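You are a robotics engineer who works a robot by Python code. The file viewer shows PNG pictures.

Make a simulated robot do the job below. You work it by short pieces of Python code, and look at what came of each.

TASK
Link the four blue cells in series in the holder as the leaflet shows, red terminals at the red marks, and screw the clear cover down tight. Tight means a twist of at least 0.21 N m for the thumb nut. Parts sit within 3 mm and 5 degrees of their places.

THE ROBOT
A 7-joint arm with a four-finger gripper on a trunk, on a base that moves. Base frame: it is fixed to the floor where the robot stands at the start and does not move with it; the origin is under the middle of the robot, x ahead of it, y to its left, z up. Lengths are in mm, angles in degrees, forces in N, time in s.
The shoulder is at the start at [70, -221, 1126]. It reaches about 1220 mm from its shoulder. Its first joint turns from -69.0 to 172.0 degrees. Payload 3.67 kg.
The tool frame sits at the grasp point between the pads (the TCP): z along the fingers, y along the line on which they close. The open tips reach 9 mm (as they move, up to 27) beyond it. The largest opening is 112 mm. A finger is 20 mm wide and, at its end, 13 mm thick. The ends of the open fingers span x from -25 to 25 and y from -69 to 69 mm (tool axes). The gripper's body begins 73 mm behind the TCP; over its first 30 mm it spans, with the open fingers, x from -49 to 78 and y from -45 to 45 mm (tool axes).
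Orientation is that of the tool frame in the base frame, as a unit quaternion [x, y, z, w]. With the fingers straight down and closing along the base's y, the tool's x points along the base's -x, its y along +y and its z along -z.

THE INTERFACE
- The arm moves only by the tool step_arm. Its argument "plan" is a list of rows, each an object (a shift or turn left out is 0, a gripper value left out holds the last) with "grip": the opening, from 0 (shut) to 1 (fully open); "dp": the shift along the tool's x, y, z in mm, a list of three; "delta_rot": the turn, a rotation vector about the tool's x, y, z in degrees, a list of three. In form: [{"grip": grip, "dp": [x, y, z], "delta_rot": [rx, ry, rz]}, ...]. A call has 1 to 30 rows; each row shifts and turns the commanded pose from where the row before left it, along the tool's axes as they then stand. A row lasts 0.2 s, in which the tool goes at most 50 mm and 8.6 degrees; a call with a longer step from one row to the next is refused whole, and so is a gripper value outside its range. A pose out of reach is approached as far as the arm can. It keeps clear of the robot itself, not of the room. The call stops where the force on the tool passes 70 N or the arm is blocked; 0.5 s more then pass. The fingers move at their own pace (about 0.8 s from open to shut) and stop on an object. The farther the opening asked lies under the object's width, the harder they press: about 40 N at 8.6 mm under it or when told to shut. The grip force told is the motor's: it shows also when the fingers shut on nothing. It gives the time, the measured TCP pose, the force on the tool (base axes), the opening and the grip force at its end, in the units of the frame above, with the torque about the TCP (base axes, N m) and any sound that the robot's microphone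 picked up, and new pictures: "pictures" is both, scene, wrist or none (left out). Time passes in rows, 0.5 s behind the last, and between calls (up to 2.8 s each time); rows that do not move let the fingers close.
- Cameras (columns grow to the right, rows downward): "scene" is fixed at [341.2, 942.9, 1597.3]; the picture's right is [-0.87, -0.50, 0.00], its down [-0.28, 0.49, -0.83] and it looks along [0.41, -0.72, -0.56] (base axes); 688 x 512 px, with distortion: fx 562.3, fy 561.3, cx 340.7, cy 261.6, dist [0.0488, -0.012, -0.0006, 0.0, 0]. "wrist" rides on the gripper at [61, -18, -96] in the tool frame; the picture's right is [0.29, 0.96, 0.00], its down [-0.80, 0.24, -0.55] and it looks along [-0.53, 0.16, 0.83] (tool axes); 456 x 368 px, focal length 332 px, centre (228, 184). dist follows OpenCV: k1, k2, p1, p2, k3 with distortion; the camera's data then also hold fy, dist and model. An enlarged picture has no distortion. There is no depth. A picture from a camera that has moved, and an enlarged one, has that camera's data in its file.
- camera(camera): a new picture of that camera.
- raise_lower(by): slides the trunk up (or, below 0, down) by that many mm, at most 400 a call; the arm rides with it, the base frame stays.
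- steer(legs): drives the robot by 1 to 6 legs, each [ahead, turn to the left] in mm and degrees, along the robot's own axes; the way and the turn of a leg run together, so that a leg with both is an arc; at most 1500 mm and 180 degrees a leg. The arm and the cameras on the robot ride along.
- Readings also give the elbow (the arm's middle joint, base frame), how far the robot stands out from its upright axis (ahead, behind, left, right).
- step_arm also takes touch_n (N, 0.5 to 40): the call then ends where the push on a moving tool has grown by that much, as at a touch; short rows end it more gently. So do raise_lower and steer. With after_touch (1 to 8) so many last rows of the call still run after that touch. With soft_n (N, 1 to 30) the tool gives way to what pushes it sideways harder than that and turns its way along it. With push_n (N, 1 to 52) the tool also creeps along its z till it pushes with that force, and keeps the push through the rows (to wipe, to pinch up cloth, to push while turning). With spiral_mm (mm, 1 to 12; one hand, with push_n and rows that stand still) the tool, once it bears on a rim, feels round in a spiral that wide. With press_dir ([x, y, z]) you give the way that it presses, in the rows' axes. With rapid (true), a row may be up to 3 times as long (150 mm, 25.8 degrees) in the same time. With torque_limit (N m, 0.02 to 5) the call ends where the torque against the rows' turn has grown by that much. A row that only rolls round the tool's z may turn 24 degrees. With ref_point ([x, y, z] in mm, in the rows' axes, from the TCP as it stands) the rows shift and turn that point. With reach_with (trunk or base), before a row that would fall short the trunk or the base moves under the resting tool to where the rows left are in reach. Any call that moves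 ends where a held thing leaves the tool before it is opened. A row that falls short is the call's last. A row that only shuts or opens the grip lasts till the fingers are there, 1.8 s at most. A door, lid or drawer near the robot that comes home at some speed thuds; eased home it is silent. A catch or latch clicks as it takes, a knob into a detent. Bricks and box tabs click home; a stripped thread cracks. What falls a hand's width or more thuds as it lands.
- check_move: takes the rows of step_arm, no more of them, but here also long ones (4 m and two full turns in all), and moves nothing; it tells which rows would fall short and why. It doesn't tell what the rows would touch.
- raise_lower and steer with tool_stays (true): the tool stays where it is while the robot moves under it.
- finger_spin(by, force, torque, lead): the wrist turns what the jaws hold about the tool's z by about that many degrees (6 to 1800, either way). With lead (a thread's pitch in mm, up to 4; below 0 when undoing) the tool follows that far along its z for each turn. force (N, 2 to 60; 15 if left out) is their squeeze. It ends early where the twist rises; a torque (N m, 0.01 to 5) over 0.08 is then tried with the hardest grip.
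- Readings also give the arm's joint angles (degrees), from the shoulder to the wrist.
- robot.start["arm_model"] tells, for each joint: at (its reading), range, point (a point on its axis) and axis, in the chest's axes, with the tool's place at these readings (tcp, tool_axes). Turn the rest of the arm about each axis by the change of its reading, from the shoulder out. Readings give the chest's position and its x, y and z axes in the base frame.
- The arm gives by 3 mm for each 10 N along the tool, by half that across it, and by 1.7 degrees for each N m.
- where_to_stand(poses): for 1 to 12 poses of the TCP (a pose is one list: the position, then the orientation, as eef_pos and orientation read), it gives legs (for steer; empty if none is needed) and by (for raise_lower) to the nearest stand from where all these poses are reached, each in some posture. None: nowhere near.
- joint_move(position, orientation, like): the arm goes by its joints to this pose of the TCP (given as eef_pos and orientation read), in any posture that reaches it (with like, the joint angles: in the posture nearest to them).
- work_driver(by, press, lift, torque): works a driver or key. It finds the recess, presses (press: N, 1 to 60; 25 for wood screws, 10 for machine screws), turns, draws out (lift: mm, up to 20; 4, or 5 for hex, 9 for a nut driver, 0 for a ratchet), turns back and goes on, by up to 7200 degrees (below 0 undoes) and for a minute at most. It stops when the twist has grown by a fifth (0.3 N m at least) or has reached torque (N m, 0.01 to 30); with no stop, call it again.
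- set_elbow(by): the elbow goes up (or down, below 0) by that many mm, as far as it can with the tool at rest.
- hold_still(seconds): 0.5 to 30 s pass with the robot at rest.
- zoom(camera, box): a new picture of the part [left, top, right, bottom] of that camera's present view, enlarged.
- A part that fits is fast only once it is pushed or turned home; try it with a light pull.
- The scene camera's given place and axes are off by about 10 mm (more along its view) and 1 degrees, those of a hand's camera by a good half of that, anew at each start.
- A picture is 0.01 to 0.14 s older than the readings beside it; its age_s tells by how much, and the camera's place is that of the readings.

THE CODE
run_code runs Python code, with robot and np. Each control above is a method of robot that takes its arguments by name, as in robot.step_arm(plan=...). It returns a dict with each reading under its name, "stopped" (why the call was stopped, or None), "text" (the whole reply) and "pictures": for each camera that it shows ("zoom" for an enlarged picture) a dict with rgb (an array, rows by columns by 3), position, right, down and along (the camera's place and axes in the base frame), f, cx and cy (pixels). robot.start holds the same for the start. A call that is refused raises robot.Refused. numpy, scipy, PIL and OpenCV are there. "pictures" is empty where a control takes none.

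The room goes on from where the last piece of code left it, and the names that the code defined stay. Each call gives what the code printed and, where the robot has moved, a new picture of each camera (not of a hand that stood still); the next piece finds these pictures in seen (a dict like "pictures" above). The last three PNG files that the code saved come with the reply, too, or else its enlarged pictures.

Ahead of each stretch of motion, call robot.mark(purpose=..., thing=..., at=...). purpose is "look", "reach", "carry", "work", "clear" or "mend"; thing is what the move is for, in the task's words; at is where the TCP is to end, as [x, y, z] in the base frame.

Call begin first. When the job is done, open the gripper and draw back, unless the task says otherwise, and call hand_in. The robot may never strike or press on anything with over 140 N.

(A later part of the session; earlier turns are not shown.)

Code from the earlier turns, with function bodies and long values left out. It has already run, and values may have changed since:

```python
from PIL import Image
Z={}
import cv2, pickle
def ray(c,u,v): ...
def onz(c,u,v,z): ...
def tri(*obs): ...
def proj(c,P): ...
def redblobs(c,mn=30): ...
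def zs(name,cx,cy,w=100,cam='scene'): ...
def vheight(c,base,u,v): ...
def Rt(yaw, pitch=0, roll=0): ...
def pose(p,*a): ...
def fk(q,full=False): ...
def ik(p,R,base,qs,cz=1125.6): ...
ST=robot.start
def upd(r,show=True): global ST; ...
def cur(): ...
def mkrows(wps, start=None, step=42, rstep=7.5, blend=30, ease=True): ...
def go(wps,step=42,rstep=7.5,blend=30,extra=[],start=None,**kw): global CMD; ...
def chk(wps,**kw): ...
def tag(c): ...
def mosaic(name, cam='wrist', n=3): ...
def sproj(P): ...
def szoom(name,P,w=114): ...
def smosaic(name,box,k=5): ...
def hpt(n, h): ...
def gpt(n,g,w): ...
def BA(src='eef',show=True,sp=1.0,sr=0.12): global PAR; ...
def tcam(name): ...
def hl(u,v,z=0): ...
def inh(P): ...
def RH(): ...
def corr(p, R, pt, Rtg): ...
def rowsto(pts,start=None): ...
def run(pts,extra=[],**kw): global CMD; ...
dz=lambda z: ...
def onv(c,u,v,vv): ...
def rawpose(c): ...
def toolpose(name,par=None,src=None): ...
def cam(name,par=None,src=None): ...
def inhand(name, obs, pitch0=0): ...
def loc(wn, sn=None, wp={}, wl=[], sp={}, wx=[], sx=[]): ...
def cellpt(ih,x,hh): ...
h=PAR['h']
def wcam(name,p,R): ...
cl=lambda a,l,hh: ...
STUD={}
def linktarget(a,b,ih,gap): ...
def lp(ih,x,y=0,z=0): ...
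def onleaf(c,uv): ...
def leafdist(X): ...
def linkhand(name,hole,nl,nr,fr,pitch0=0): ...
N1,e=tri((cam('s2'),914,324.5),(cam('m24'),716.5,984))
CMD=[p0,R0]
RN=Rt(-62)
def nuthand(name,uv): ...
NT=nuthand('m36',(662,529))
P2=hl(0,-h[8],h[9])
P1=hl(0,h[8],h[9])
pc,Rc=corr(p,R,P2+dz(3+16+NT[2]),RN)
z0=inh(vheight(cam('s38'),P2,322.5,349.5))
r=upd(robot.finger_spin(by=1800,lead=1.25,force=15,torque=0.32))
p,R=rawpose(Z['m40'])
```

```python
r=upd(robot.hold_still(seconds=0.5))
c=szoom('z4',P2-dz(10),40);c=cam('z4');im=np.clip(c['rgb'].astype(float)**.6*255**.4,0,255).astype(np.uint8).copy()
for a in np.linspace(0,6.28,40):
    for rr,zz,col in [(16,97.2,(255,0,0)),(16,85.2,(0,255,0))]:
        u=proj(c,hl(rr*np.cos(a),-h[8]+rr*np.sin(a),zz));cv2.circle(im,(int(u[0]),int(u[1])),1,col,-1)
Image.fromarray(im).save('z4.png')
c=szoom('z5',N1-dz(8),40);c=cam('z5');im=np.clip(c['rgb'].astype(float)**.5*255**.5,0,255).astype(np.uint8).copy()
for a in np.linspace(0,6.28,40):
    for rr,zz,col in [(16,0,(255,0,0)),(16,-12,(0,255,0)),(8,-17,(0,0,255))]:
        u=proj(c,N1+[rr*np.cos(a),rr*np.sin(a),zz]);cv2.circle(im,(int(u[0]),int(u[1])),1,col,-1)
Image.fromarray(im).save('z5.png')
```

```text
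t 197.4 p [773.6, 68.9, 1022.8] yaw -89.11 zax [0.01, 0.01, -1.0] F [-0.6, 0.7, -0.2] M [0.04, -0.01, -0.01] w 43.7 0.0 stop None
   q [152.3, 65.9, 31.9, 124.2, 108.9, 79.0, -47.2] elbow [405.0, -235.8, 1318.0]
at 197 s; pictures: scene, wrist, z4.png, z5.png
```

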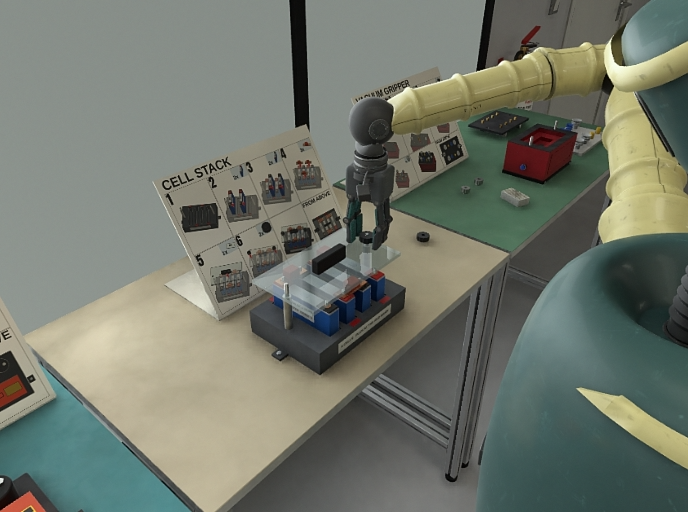

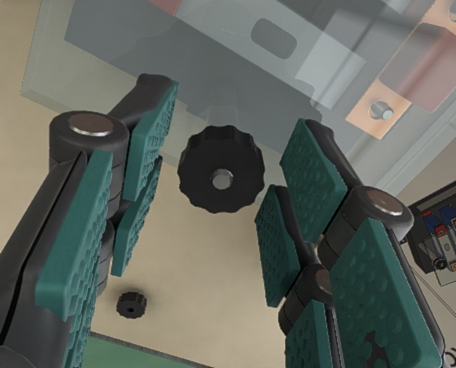

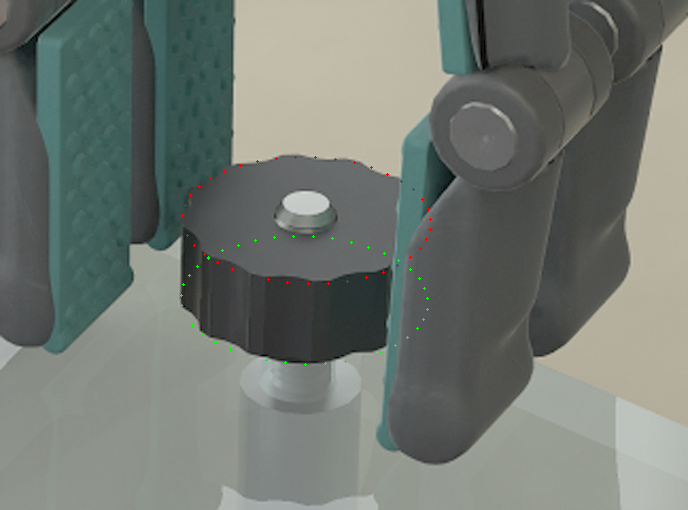

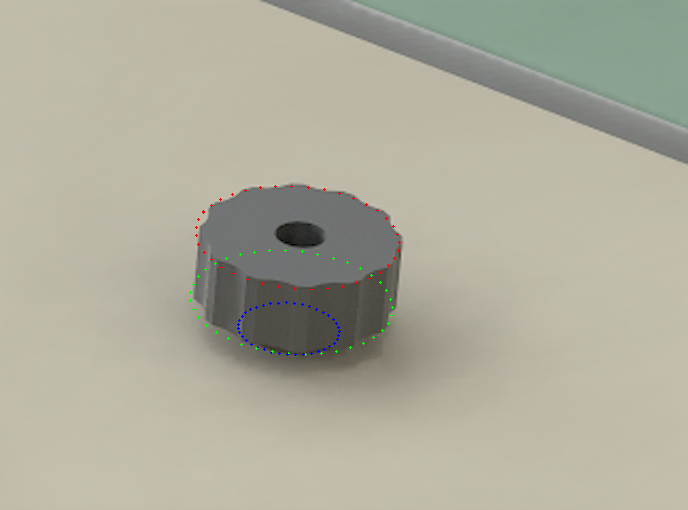

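```python
c=cam('m24');X=onz(c,716.5,984,N1[2]);an=[]
for uv in [(626,985),(640,1009),(670,1028),(716,1036),(762,1029),(793,1010),(808,985)]:
    d=RN.inv().apply(onz(c,*uv,N1[2])-X);an.append(np.arctan2(d[1],d[0]))
ph=np.degrees(np.angle(np.exp(12j*np.array(an)).mean()))/12;print(np.degrees(an)%30,ph)
dy=((ph-28)%30);yN=-62-dy;RN2=Rt(yN);print(yN)
p0,R0=rawpose(Z['m40']);CMD=[p0,R0]
robot.mark(purpose='clear',thing='thumb nut on the right post',at=[float(x) for x in p0+dz(24)])
run([(p0+dz(8),R0,48),(p0+dz(24),R0,48)])
gN=N1+dz(14.5)
robot.mark(purpose='reach',thing='thumb nut (second)',at=[float(x) for x in gN])
wp=[(p0+[-2,-25,34],RN2,50),([753,-170,1010],RN2,50),(gN+dz(60),RN2,50),(gN+dz(24),RN2,50)]
chk(wp+[(gN,RN2)])
go(wp,step=40);mosaic('m41');smosaic('s41',[240,160,470,350]);
```

```text
[5.99 8.27 8.91 6.75 5.41 6.49 8.1 ] 7.129411184452969
-71.12941118445298
t 198.3 p [774.8, 70.1, 1047.2] yaw -89.11 zax [0.011, 0.011, -1.0] F [-0.2, -0.1, -0.6] M [-0.01, 0.02, -0.02] w 47.7 0.0 stop None
   q [154.0, 65.5, 32.8, 123.4, 111.0, 81.0, -47.8] elbow [400.8, -232.5, 1325.7]
   err [1.72 0.77 0.11] [ 0.07 -0.07  0.03] inh [   0.24 -113.7   135.49]
every row is in reach
t 201.8 p [754.0, -195.1, 916.0] yaw -70.94 zax [-0.004, -0.002, -1.0] F [-1.2, 0.3, -0.7] M [0.0, 0.03, -0.02] w 50.9 0.0 stop None
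   q [146.0, 94.2, 38.2, 109.4, 87.8, 95.3, -93.2] elbow [284.6, -284.1, 1098.6]
   rows 12 err [2.65 3.84 1.49] [-0.12  0.23  0.19]
at 202 s; pictures: scene, wrist, m41.png, s41.png
```

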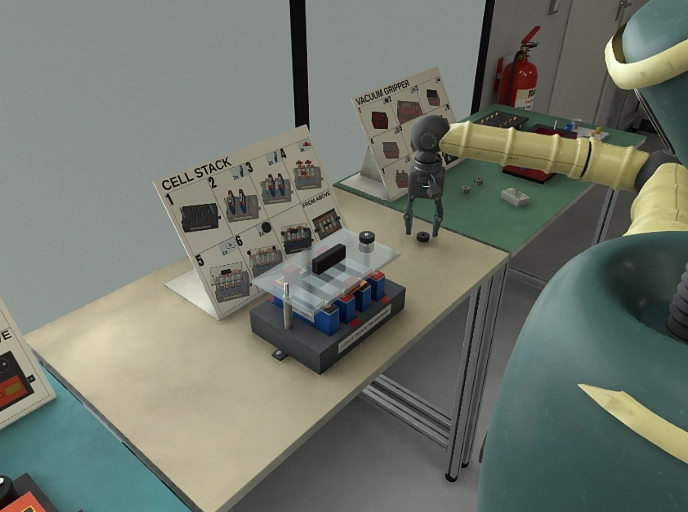

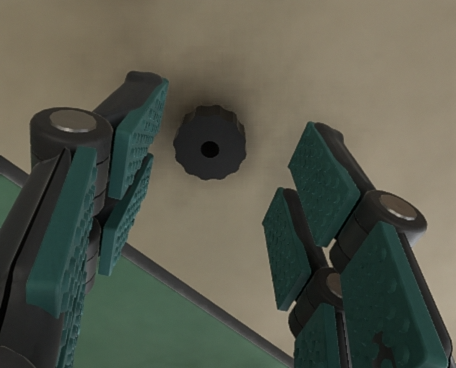

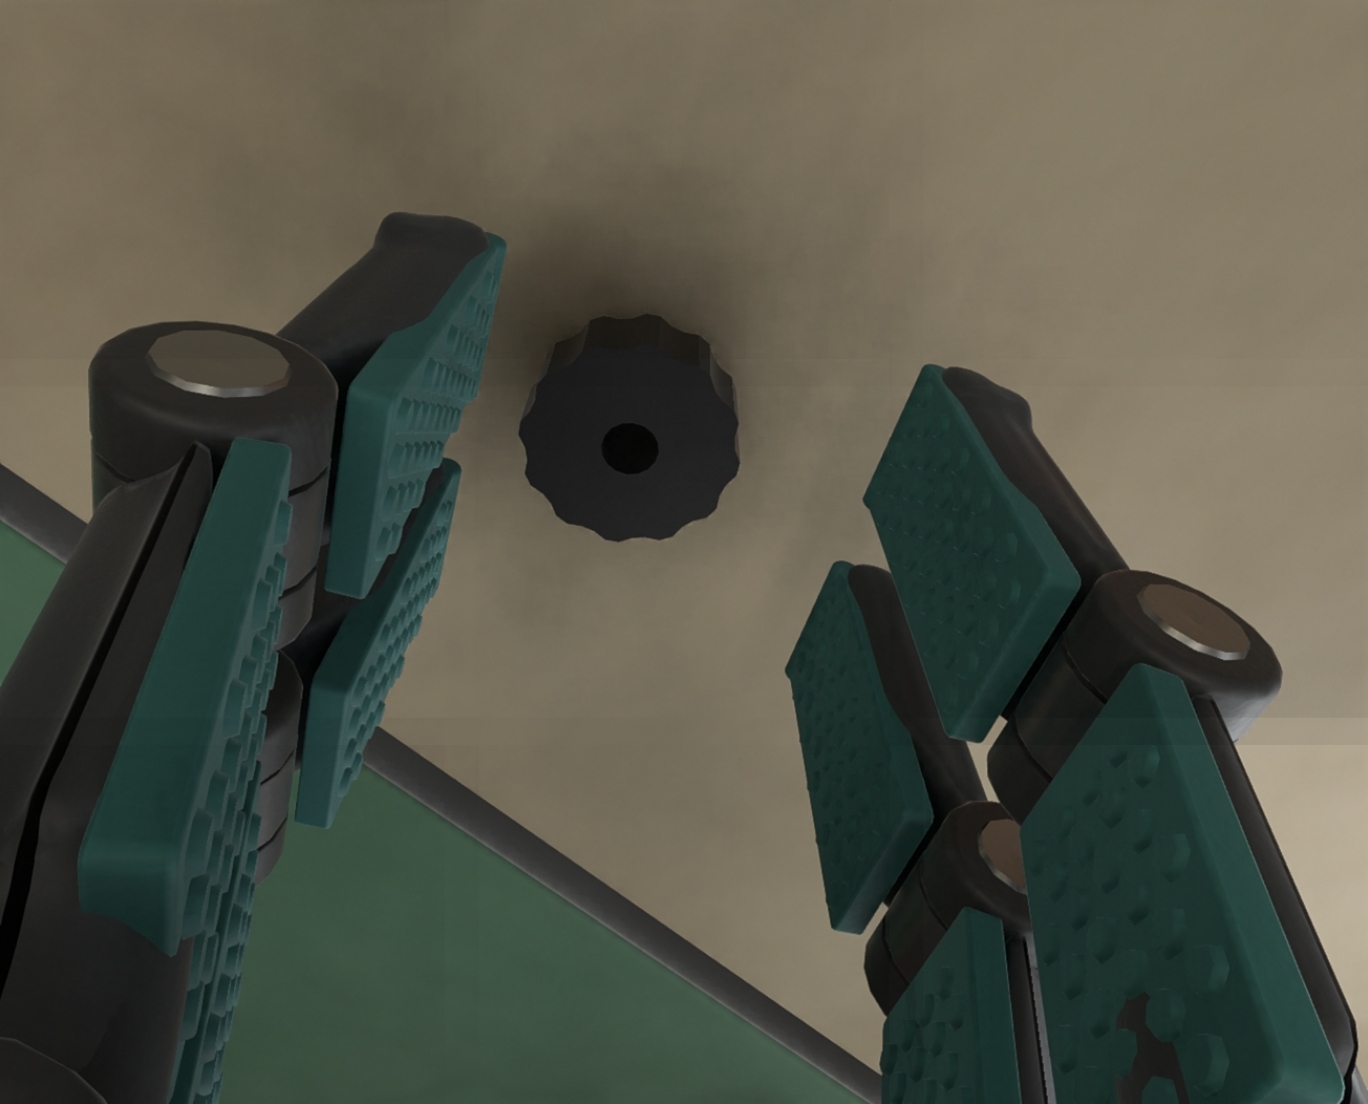

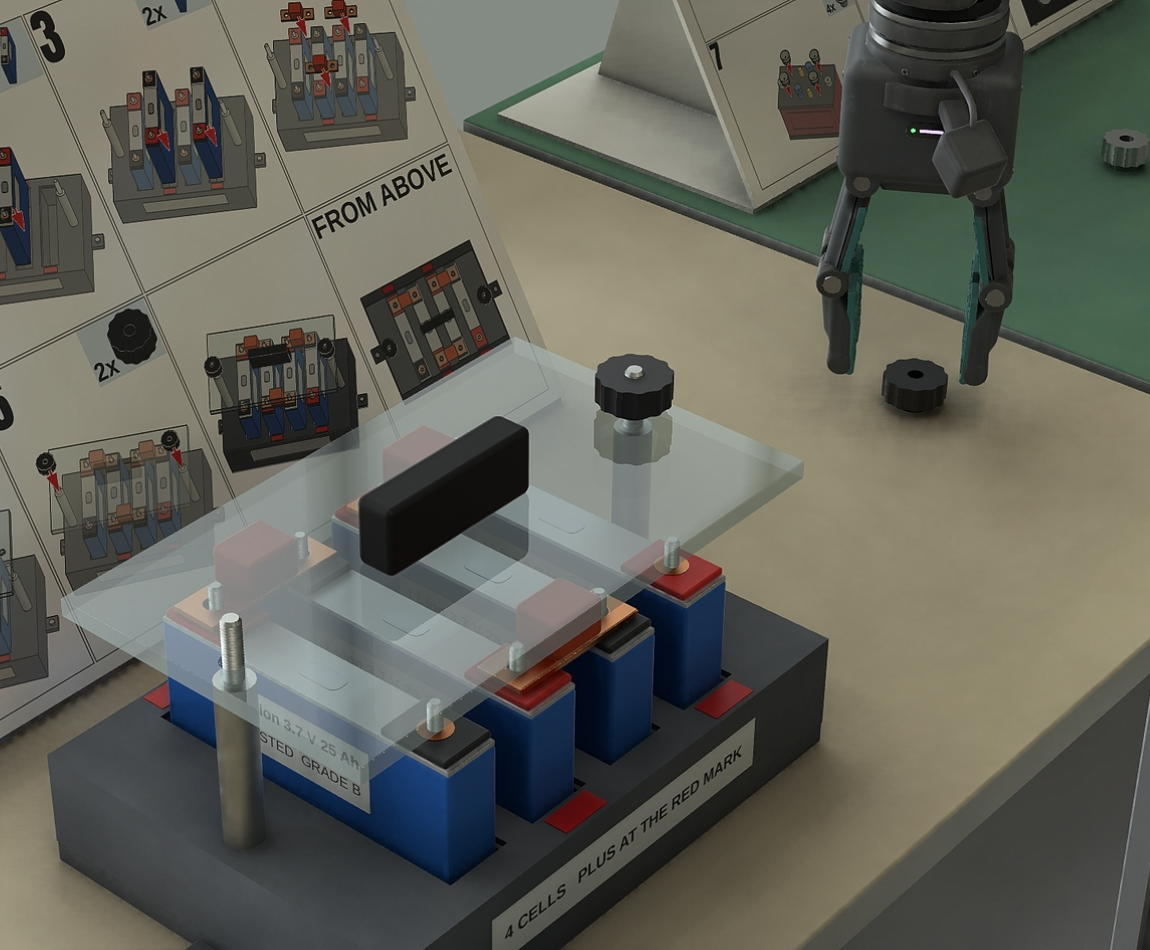

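```python
p,R=loc('m41','s41',wx=[(N1,(630,448))],sp={'g.led':(913,131),'g.p+':(862,184),'g.k+':(832,285),'g.k-':(995.5,298.5)})
X=onz(wcam('m41',p,R),630,448,N1[2]);print(R.inv().apply(X-p))
pc,Rc=corr(p,R,X+dz(14.3),RN2);print(pc-CMD[0])
go([(pc+dz(14),Rc,44),(pc,Rc,44)],step=15,extra=[{},{'grip':0.0}])
off=CMD[0]-cur()[0]
pt=P1+dz(4+17+14.3);pc=pt+off*.5
wp=[(CMD[0]+[0,10,120],RN2,0),([768,20,1078],RN2,0),(pc+[-9,-42,32],RN2,0),(pc+dz(16),RN2,0),(pc,RN2,0)]
chk(wp)
if 27<ST['gripper_width']<32:
    robot.mark(purpose='carry',thing='thumb nut to the left post',at=[float(x) for x in pt-dz(17)])
    go(wp,step=38,extra=[{},{}]);mosaic('m42');szoom('s42',P1+dz(30),100);
```

```text
loc [ 0.23  1.04 -0.19  0.02 -0.03  0.01] res [ 1.4 -0.1 -0.5 -0.  -0.8  0.2 -0.6 -0.1 -0.9 -0.3]
[-3.65 -4.41 40.28]
[ -3.05  -4.97 -25.96]
t 204.0 p [750.4, -200.7, 889.5] yaw -71.04 zax [0.005, 0.004, -1.0] F [-0.5, 1.6, 3.2] M [0.02, 0.03, -0.03] w 30.4 39.8 stop None
   q [144.9, 95.7, 37.1, 108.9, 86.3, 92.9, -94.6] elbow [276.5, -286.3, 1088.1]
   rows 4 err [2.1  3.21 0.95] [ 0.1  -0.18  0.32]
every row is in reach
t 209.0 p [821.6, 290.6, 1047.8] yaw -71.20 zax [0.001, 0.002, -1.0] F [0.6, 0.4, 0.1] M [0.01, 0.02, 0.0] w 30.4 38.8 stop None
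   q [134.8, 42.7, 53.1, 120.1, 116.6, 72.6, -47.3] elbow [573.5, -103.5, 1399.2]
   rows 20 err [ 1.64 -0.85  1.87] [ 0.09 -0.07 -0.07]
at 209 s; pictures: scene, wrist, m42.png, s42.png
```

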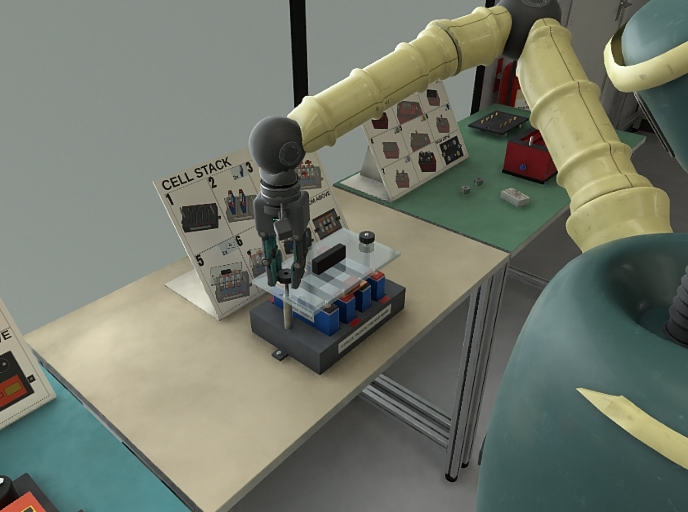

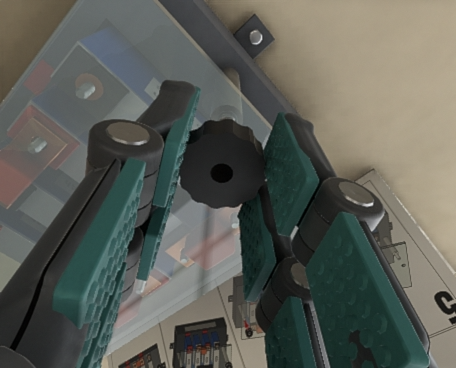

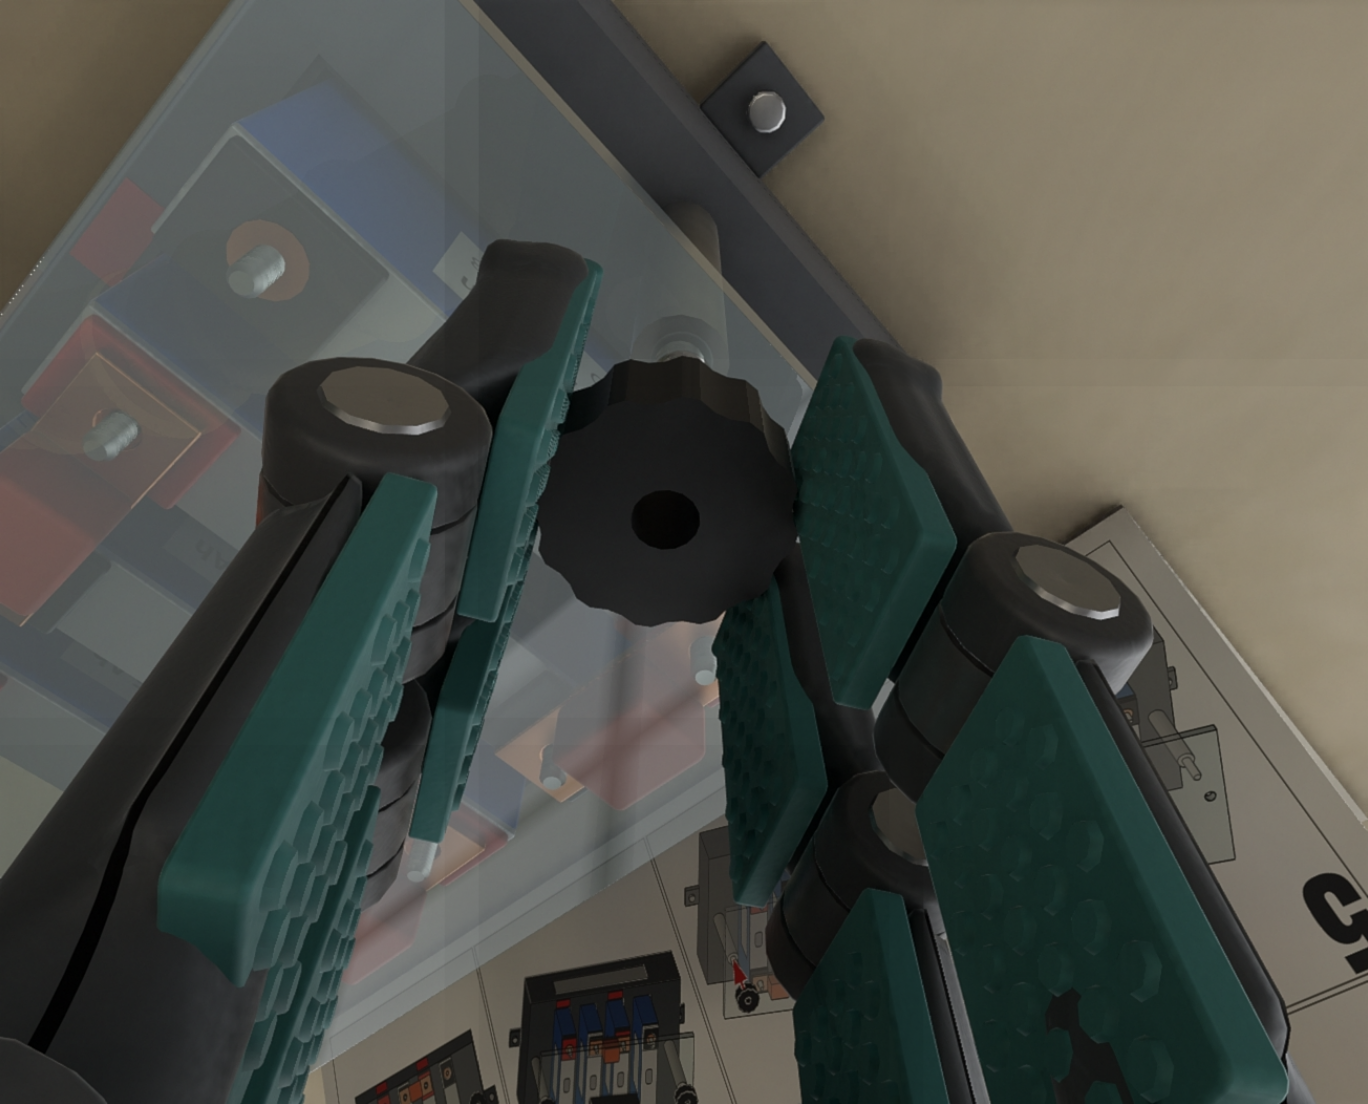

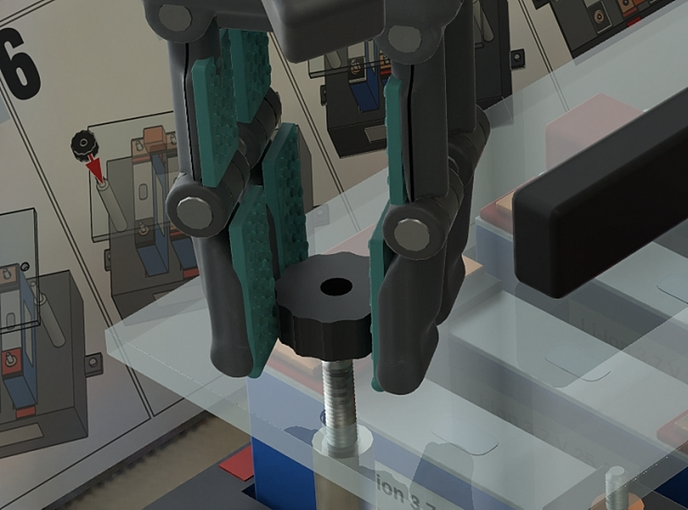

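```python
c=cam('s41')
for n,uv in dict(f2=(301,534),f1=(214,585),n1=(434,701.5),n2=(516.5,645)).items(): X=onz(c,*uv,h[2]+63.9);print(n,inh(X),inh(STUD[n]));STUD[n]=X
p,R=loc('m42','s42',wp={'s1nL':(319,56)},wx=[(STUD['n1'],(242,281)),(STUD['n2'],(97,446)),(STUD['f1'],(705,677)),(STUD['f2'],(551,782))],wl=[(1,h[12],0,(578,0)),(1,h[12],0,(880,338))],
  sp={'g.p+':(175,17),'g.p-':(404.5,38.5),'g.k+':(194.5,213),'g.k-':(412,235)})
X,e=tri((wcam('m42',p,R),665.5,520),(cam('s42'),336,287));NT2=R.inv().apply(X-p);print(inh(X),e,NT2,R.apply([0,0,1]),inh(p))
zs('z3',226,120,70,'wrist');Z['z3']['cam']='wrist';c=wcam('z3',p,R);im=np.clip(c['rgb'].astype(float)*2,0,255).astype(np.uint8).copy()
for a in np.linspace(0,6.28,30):
    u=proj(c,hl(8*np.cos(a),h[8]+8*np.sin(a),h[10]));cv2.circle(im,(int(u[0]),int(u[1])),1,(255,0,0),-1)
Image.fromarray(im).save('z3.png')
c=szoom('z4',P1+dz(10),50);c=cam('z4');im=np.clip(c['rgb'].astype(float)**.6*255**.4,0,255).astype(np.uint8).copy()
for a in np.linspace(0,6.28,40):
    for rr,zz,col in [(16,0,(255,0,0)),(16,-12,(0,255,0))]:
        u=proj(c,X+[rr*np.cos(a),rr*np.sin(a),zz]);cv2.circle(im,(int(u[0]),int(u[1])),1,col,-1)
Image.fromarray(im).save('z4.png')
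```

```text
f2 [56.42 22.65 63.9 ] [56.47 23.15 63.9 ]
f1 [57.14 69.22 63.9 ] [56.71 68.85 63.9 ]
n1 [-54.99  68.69  63.9 ] [-55.86  68.32  63.9 ]
n2 [-55.05  23.31  63.9 ] [-55.19  23.18  63.9 ]
loc [-0.14 -0.51 -0.72 -0.08  0.04 -0.01] res [ 0.  -1.6  0.3 -0.3 -0.1  2.6  1.4 -1.  -1.   0.5  0.3  6.6  0.1  0.1  0.2 -0.1 -2.1 -0.9  2.3 -0.6]
[  0.38 112.53 120.61] [0.09809236399957211, 0.098092363999754] [ 1.34  0.13 14.36] [-0.  0. -1.] [  0.97 111.31 134.97]
at 209 s; pictures: z3.png, z4.png
```

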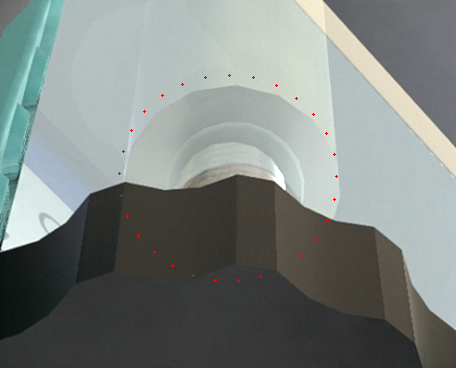

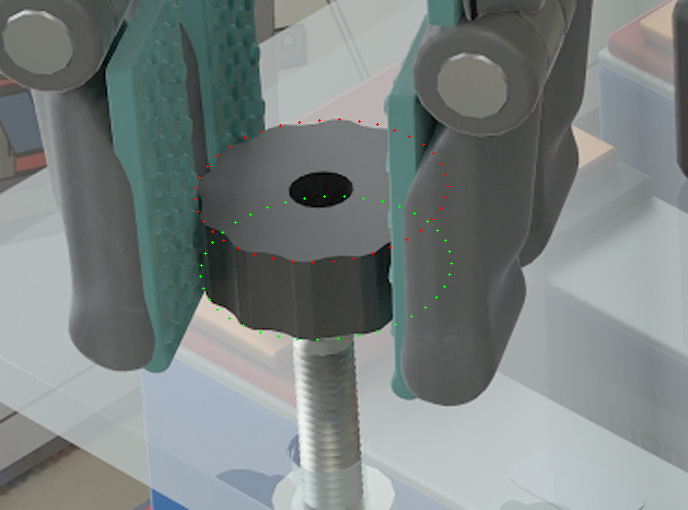

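```python
u=proj(wcam('z3',p,R),hl(0,h[8],h[10]))+[3,10];z3=Z['z3'];m=Z['m42']
um=np.array([(u[0]+.5-z3['cx'])/z3['f']*m['f']+m['cx'],(u[1]+.5-z3['cy'])/z3['f']*m['f']+m['cy']]);Ps=hl(0,h[8],h[10])
p,R=loc('m42','s42',wp={'s1nL':(319,56)},wx=[(STUD['n1'],(242,281)),(STUD['n2'],(97,446))]+[(Ps,um)]*5,wl=[(1,h[12],0,(578,0)),(1,h[12],0,(880,338))],
  sp={'g.p+':(175,17),'g.p-':(404.5,38.5),'g.k+':(194.5,213),'g.k-':(412,235)})
X,e=tri((wcam('m42',p,R),665.5,520),(cam('s42'),336,287));NT2=R.inv().apply(X-p);print(inh(X),e,NT2)
pc=CMD[0]+np.r_[(P1-X)[:2],-1];Rc=CMD[1];print(RH().inv().apply(pc-CMD[0]))
run([(pc-dz(z),Rc,0) for z in [0,1,2,3,4,5,6,7.5,9,10.5,12,13.5,15,16.5,18,19.5,21,22.5]],touch_n=5)
mosaic('m43');szoom('s43',P1+dz(30),100);p,R=rawpose(Z['m43']);print(inh(p+R.apply(NT2)))
```

```text
loc [-0.5  -0.25 -0.86 -0.06  0.06  0.06] res [ 0.9 -0.1  1.2  1.4  0.5  3.9 -0.4 -1.2 -0.4 -1.2 -0.4 -1.2 -0.4 -1.2 -0.4 -1.2  0.8  7.4  0.6  1.   0.7  0.7 -1.6  0.   2.8  0.2]
[ -0.3  113.07 121.21] [0.15904686063940202, 0.15904686063906692] [ 1.79  0.08 13.62]
[ 0.3   0.92 -1.  ]
t 211.1 p [822.1, 292.0, 1041.2] yaw -71.20 zax [0.002, -0.001, -1.0] F [2.3, -3.0, 1.5] M [-0.08, -0.02, 0.02] w 30.4 38.8 stop stopped in row 8: the force on the tool changed by as much as was asked; the commanded pose now lies on the row's line, as far along as the tool got
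   q [134.4, 42.4, 53.0, 120.3, 116.1, 72.2, -46.9] elbow [575.8, -98.1, 1394.0]
   err [ 1.67 -0.29 18.77] [-0.07 -0.09 -0.07] inh [  1.29 113.18 129.49]
 ["stopped in row 8: the force on the tool changed by as much as was asked; the commanded pose now lies on the row's line, as far along as the tool got"]
[ -0.41 114.73 115.95]
at 211 s; pictures: scene, wrist, m43.png, s43.png
```

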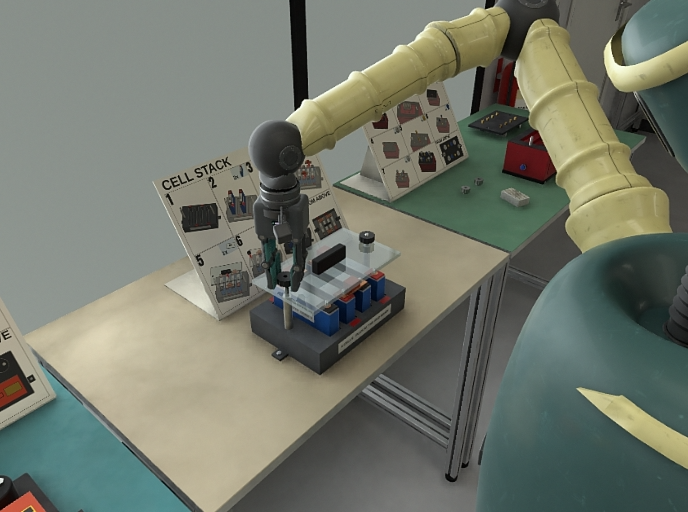

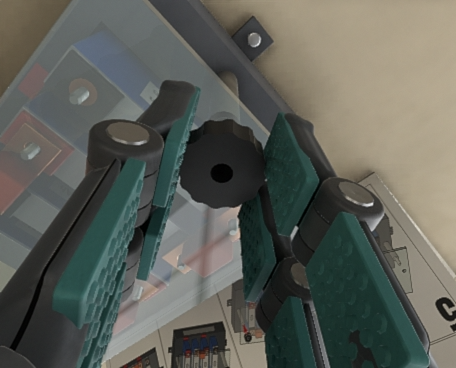

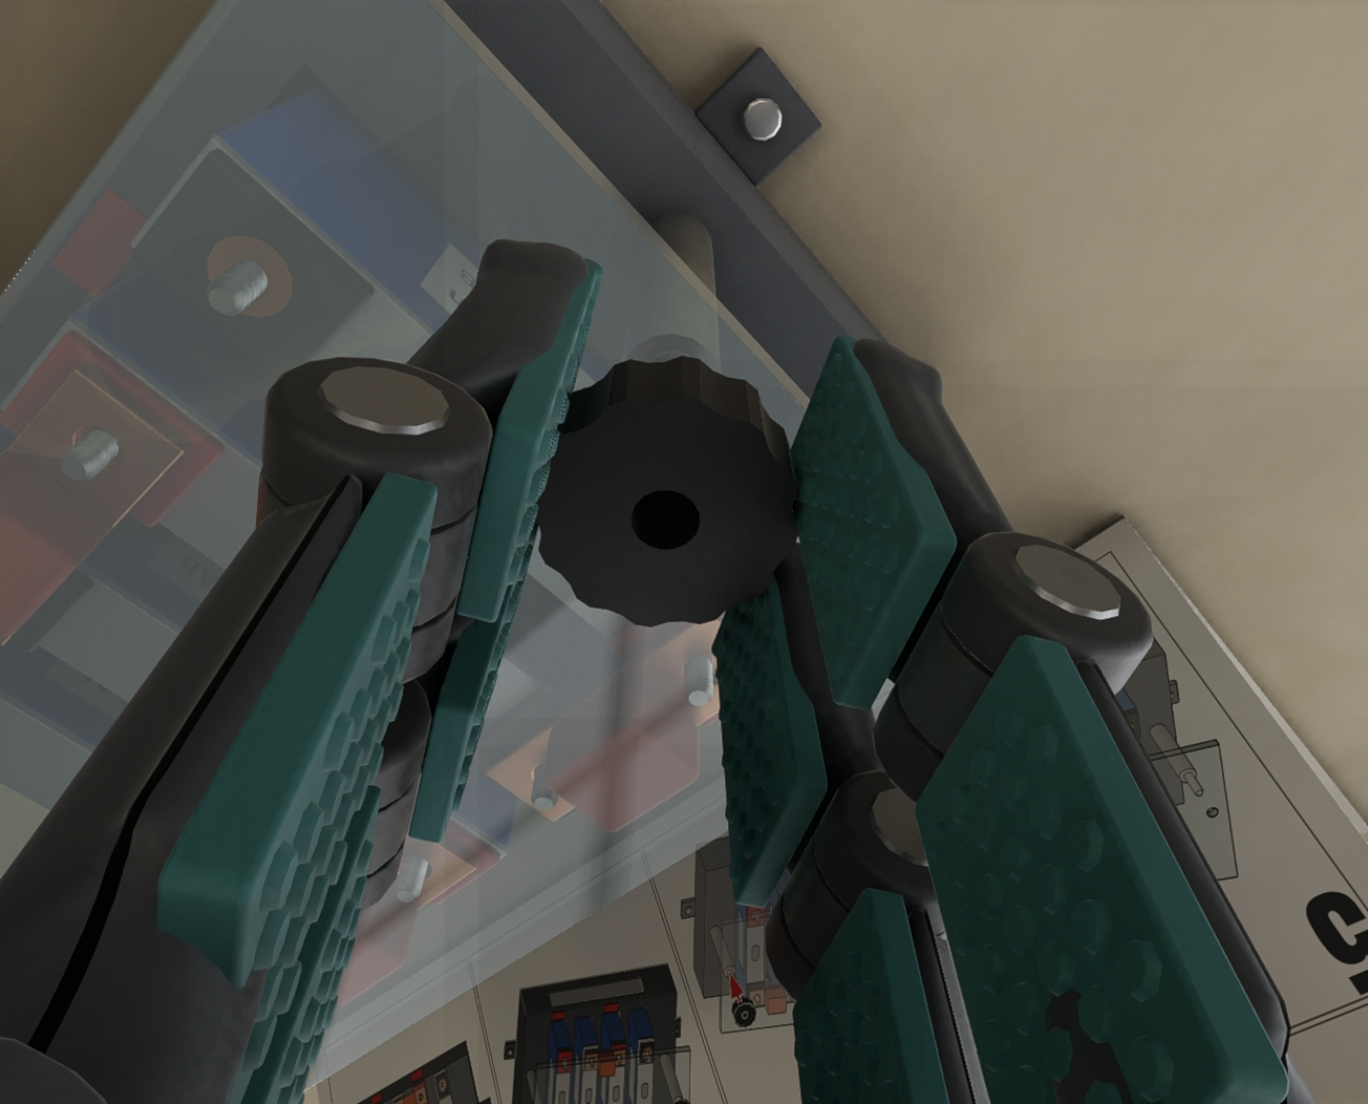

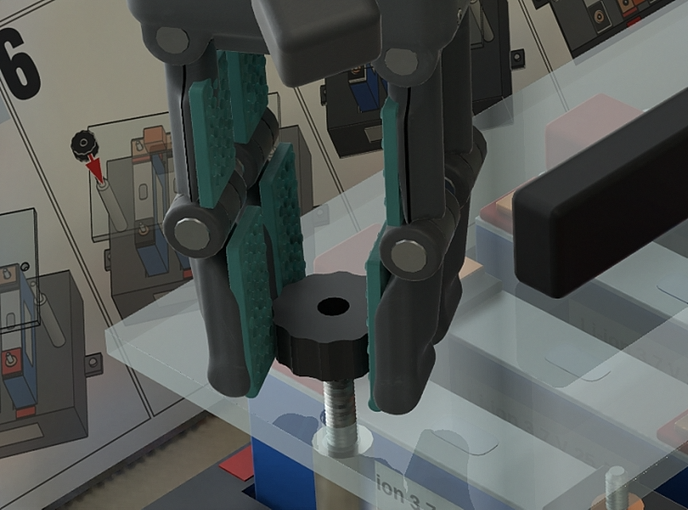

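```python
CMD=[p,R];pc=p+[.6,-.8,0]
run([(pc-dz(z),R,0) for z in [-.3,.5,1.5,2.5,4,5.5,7,8.5,10,11.5,13,14,15,16,17]],touch_n=5)
mosaic('m44');szoom('s44',P1+dz(30),100);p,R=rawpose(Z['m44']);print(inh(p+R.apply(NT2)))
```

```text
t 212.7 p [821.1, 292.5, 1040.0] yaw -71.20 zax [0.002, -0.001, -1.0] F [0.9, -2.2, -0.1] M [0.0, -0.02, 0.0] w 30.4 39.6 stop stopped in row 6: the force on the tool changed by as much as was asked; the commanded pose now lies on the row's line, as far along as the tool got
   q [134.4, 42.4, 52.9, 120.2, 116.1, 72.2, -47.0] elbow [575.8, -98.1, 1394.0]
   err [-0.74  1.14 15.71] [-0.02 -0.04 -0.12] inh [  0.21 113.47 128.29]
 ["stopped in row 6: the force on the tool changed by as much as was asked; the commanded pose now lies on the row's line, as far along as the tool got"]
[ -0.44 115.04 115.5 ]
at 213 s; pictures: scene, wrist, m44.png, s44.png
```

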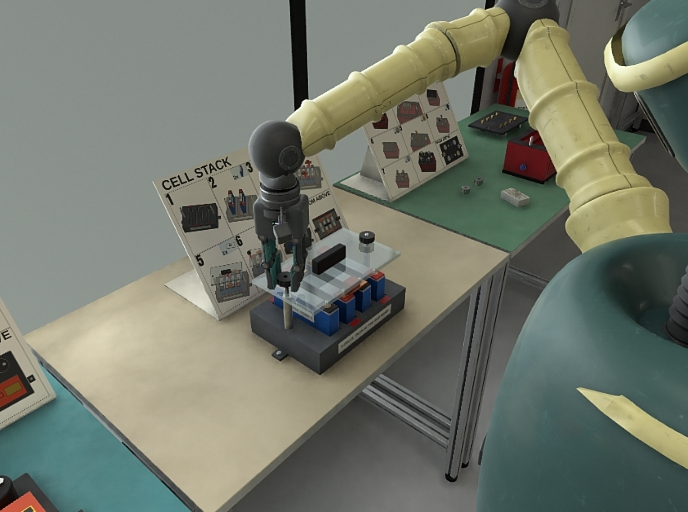

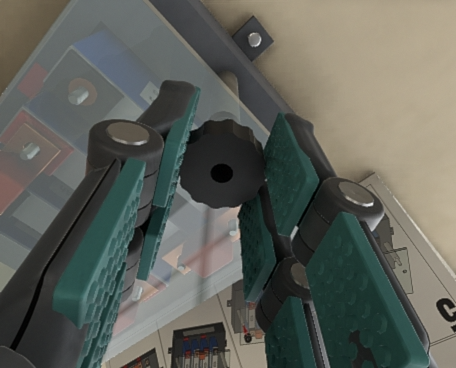

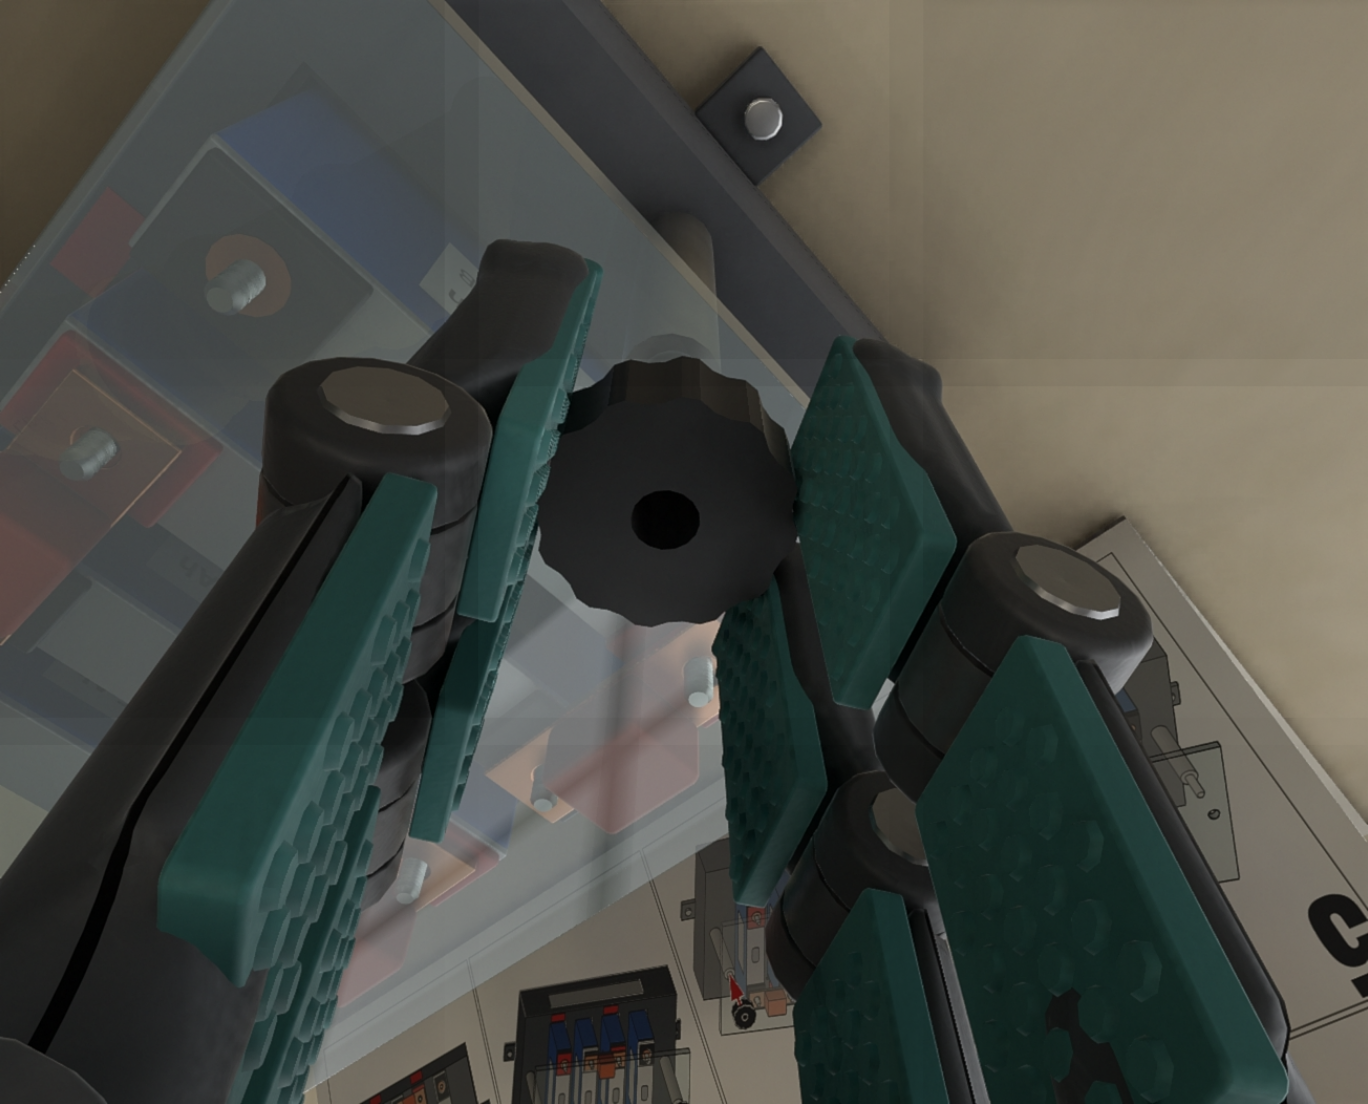

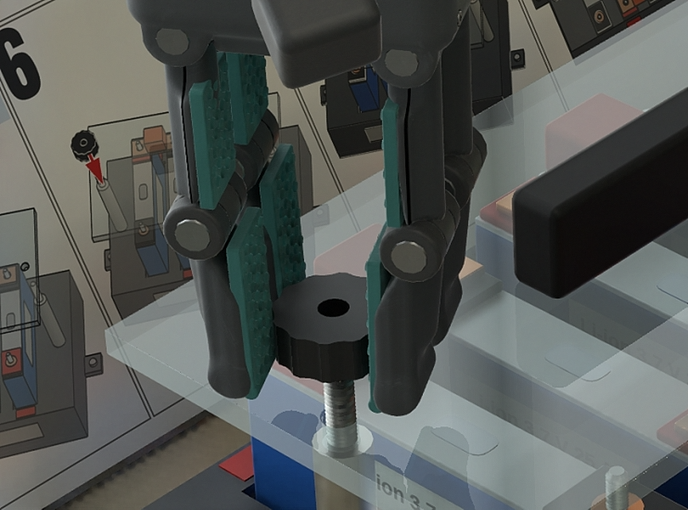

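```python
zs('z3',225,122,60,'wrist');Z['z3']['cam']='wrist';c=tcam('z3');im=np.clip(Z['z3']['rgb'].astype(float)*2,0,255).astype(np.uint8).copy()
dn=R.inv().apply([0,0,-1])
for a in np.linspace(0,6.28,40):
    u=proj(c,NT2+dn*43.2+[8*np.cos(a),8*np.sin(a),0]);cv2.circle(im,(int(u[0]),int(u[1])),1,(255,0,0),-1)
Image.fromarray(im).save('z3.png');print('px per mm x,y',proj(c,NT2+dn*43.2+[1,0,0])-proj(c,NT2+dn*43.2),proj(c,NT2+dn*43.2+[0,1,0])-proj(c,NT2+dn*43.2))
c=szoom('z4',P1+dz(5),50);c=cam('z4');im=np.clip(c['rgb'].astype(float)**.6*255**.4,0,255).astype(np.uint8).copy()
for a in np.linspace(0,6.28,40):
    for rr,zz,col in [(16,16,(255,0,0)),(4,16,(255,255,0)),(16,4,(0,255,0)),(8,h[10]-h[9],(0,0,255))]:
        u=proj(c,P1+[rr*np.cos(a),rr*np.sin(a),zz]);cv2.circle(im,(int(u[0]),int(u[1])),1,col,-1)
Image.fromarray(im).save('z4.png');print([proj(c,P1+d)-proj(c,P1) for d in np.eye(3)])
```

```text
px per mm x,y [  4.61 -14.67] [15.64  4.42]
[array([-6.48, -2.2 ]), array([-4.33,  3.96]), array([-0.42, -6.32])]
at 213 s; pictures: z3.png, z4.png
```

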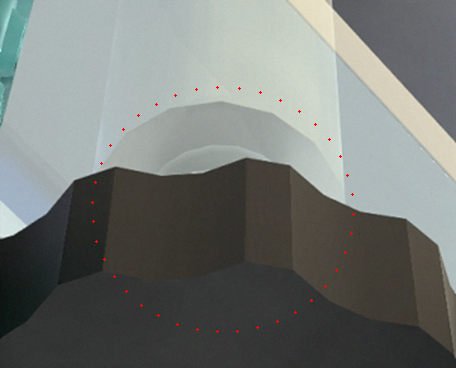

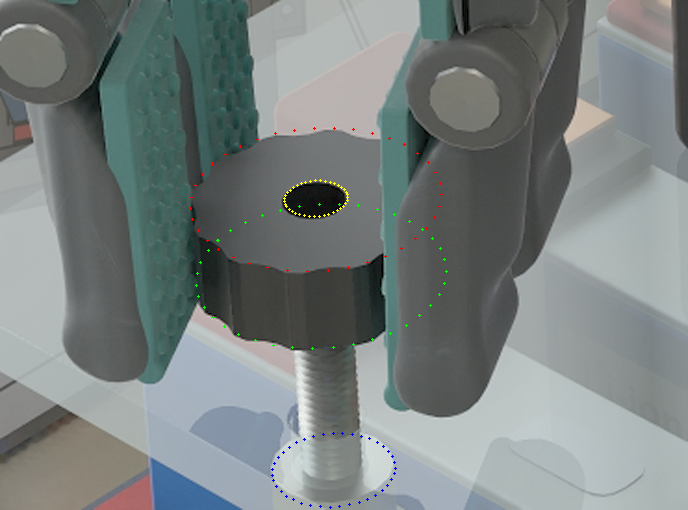

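```python
r=upd(robot.step_arm(plan=[{'dp':[-.9,0,0],'grip':0.0}]+[{} for _ in range(8)],push_n=8));print(r['text'])
mosaic('m45');szoom('s45',P1+dz(30),100);p,R=rawpose(Z['m45']);print(inh(p+R.apply(NT2)))
```

```text
t 214.7 p [823.1, 292.0, 1028.3] yaw -71.20 zax [0.003, 0.0, -1.0] F [-0.2, -1.5, 7.3] M [-0.03, -0.02, -0.02] w 30.4 39.6 stop None
   q [133.6, 42.4, 52.3, 120.6, 115.0, 71.1, -46.5] elbow [582.0, -98.1, 1390.1]
clock: 214.7
eef_pos: [823.1, 292.0, 1028.3]
orientation: [0.582, 0.813, 0.001, 0.001]
contact_force: [-0.2, -1.5, 7.3]
mean force: [0.39, -1.37, 3.54]
moment: [-0.03, -0.02, -0.02]
gripper_width: 30.4
gripper_force: 39.6
joint angles: [133.6, 42.4, 52.3, 120.6, 115.0, 71.1, -46.5]
elbow: [582.0, -98.1, 1390.1]
joints allow a turn about the tool's z of: [260.0, -130.0]
trunk travel left (down, up): [-576.0, 264.0]
robot x, y, heading: [215.1, 457.6, -1.1]
stands out: [672.0, 280.0, 300.0, 645.0]
chest position: [211.7, 457.6, 1128.1]
chest axes: [[0.9999, -0.0172, 0.0002], [0.0172, 0.9999, 0.0005], [-0.0002, -0.0005, 1.0]]
[  1.09 114.34 103.16]
at 215 s; pictures: scene, wrist, m45.png, s45.png
```

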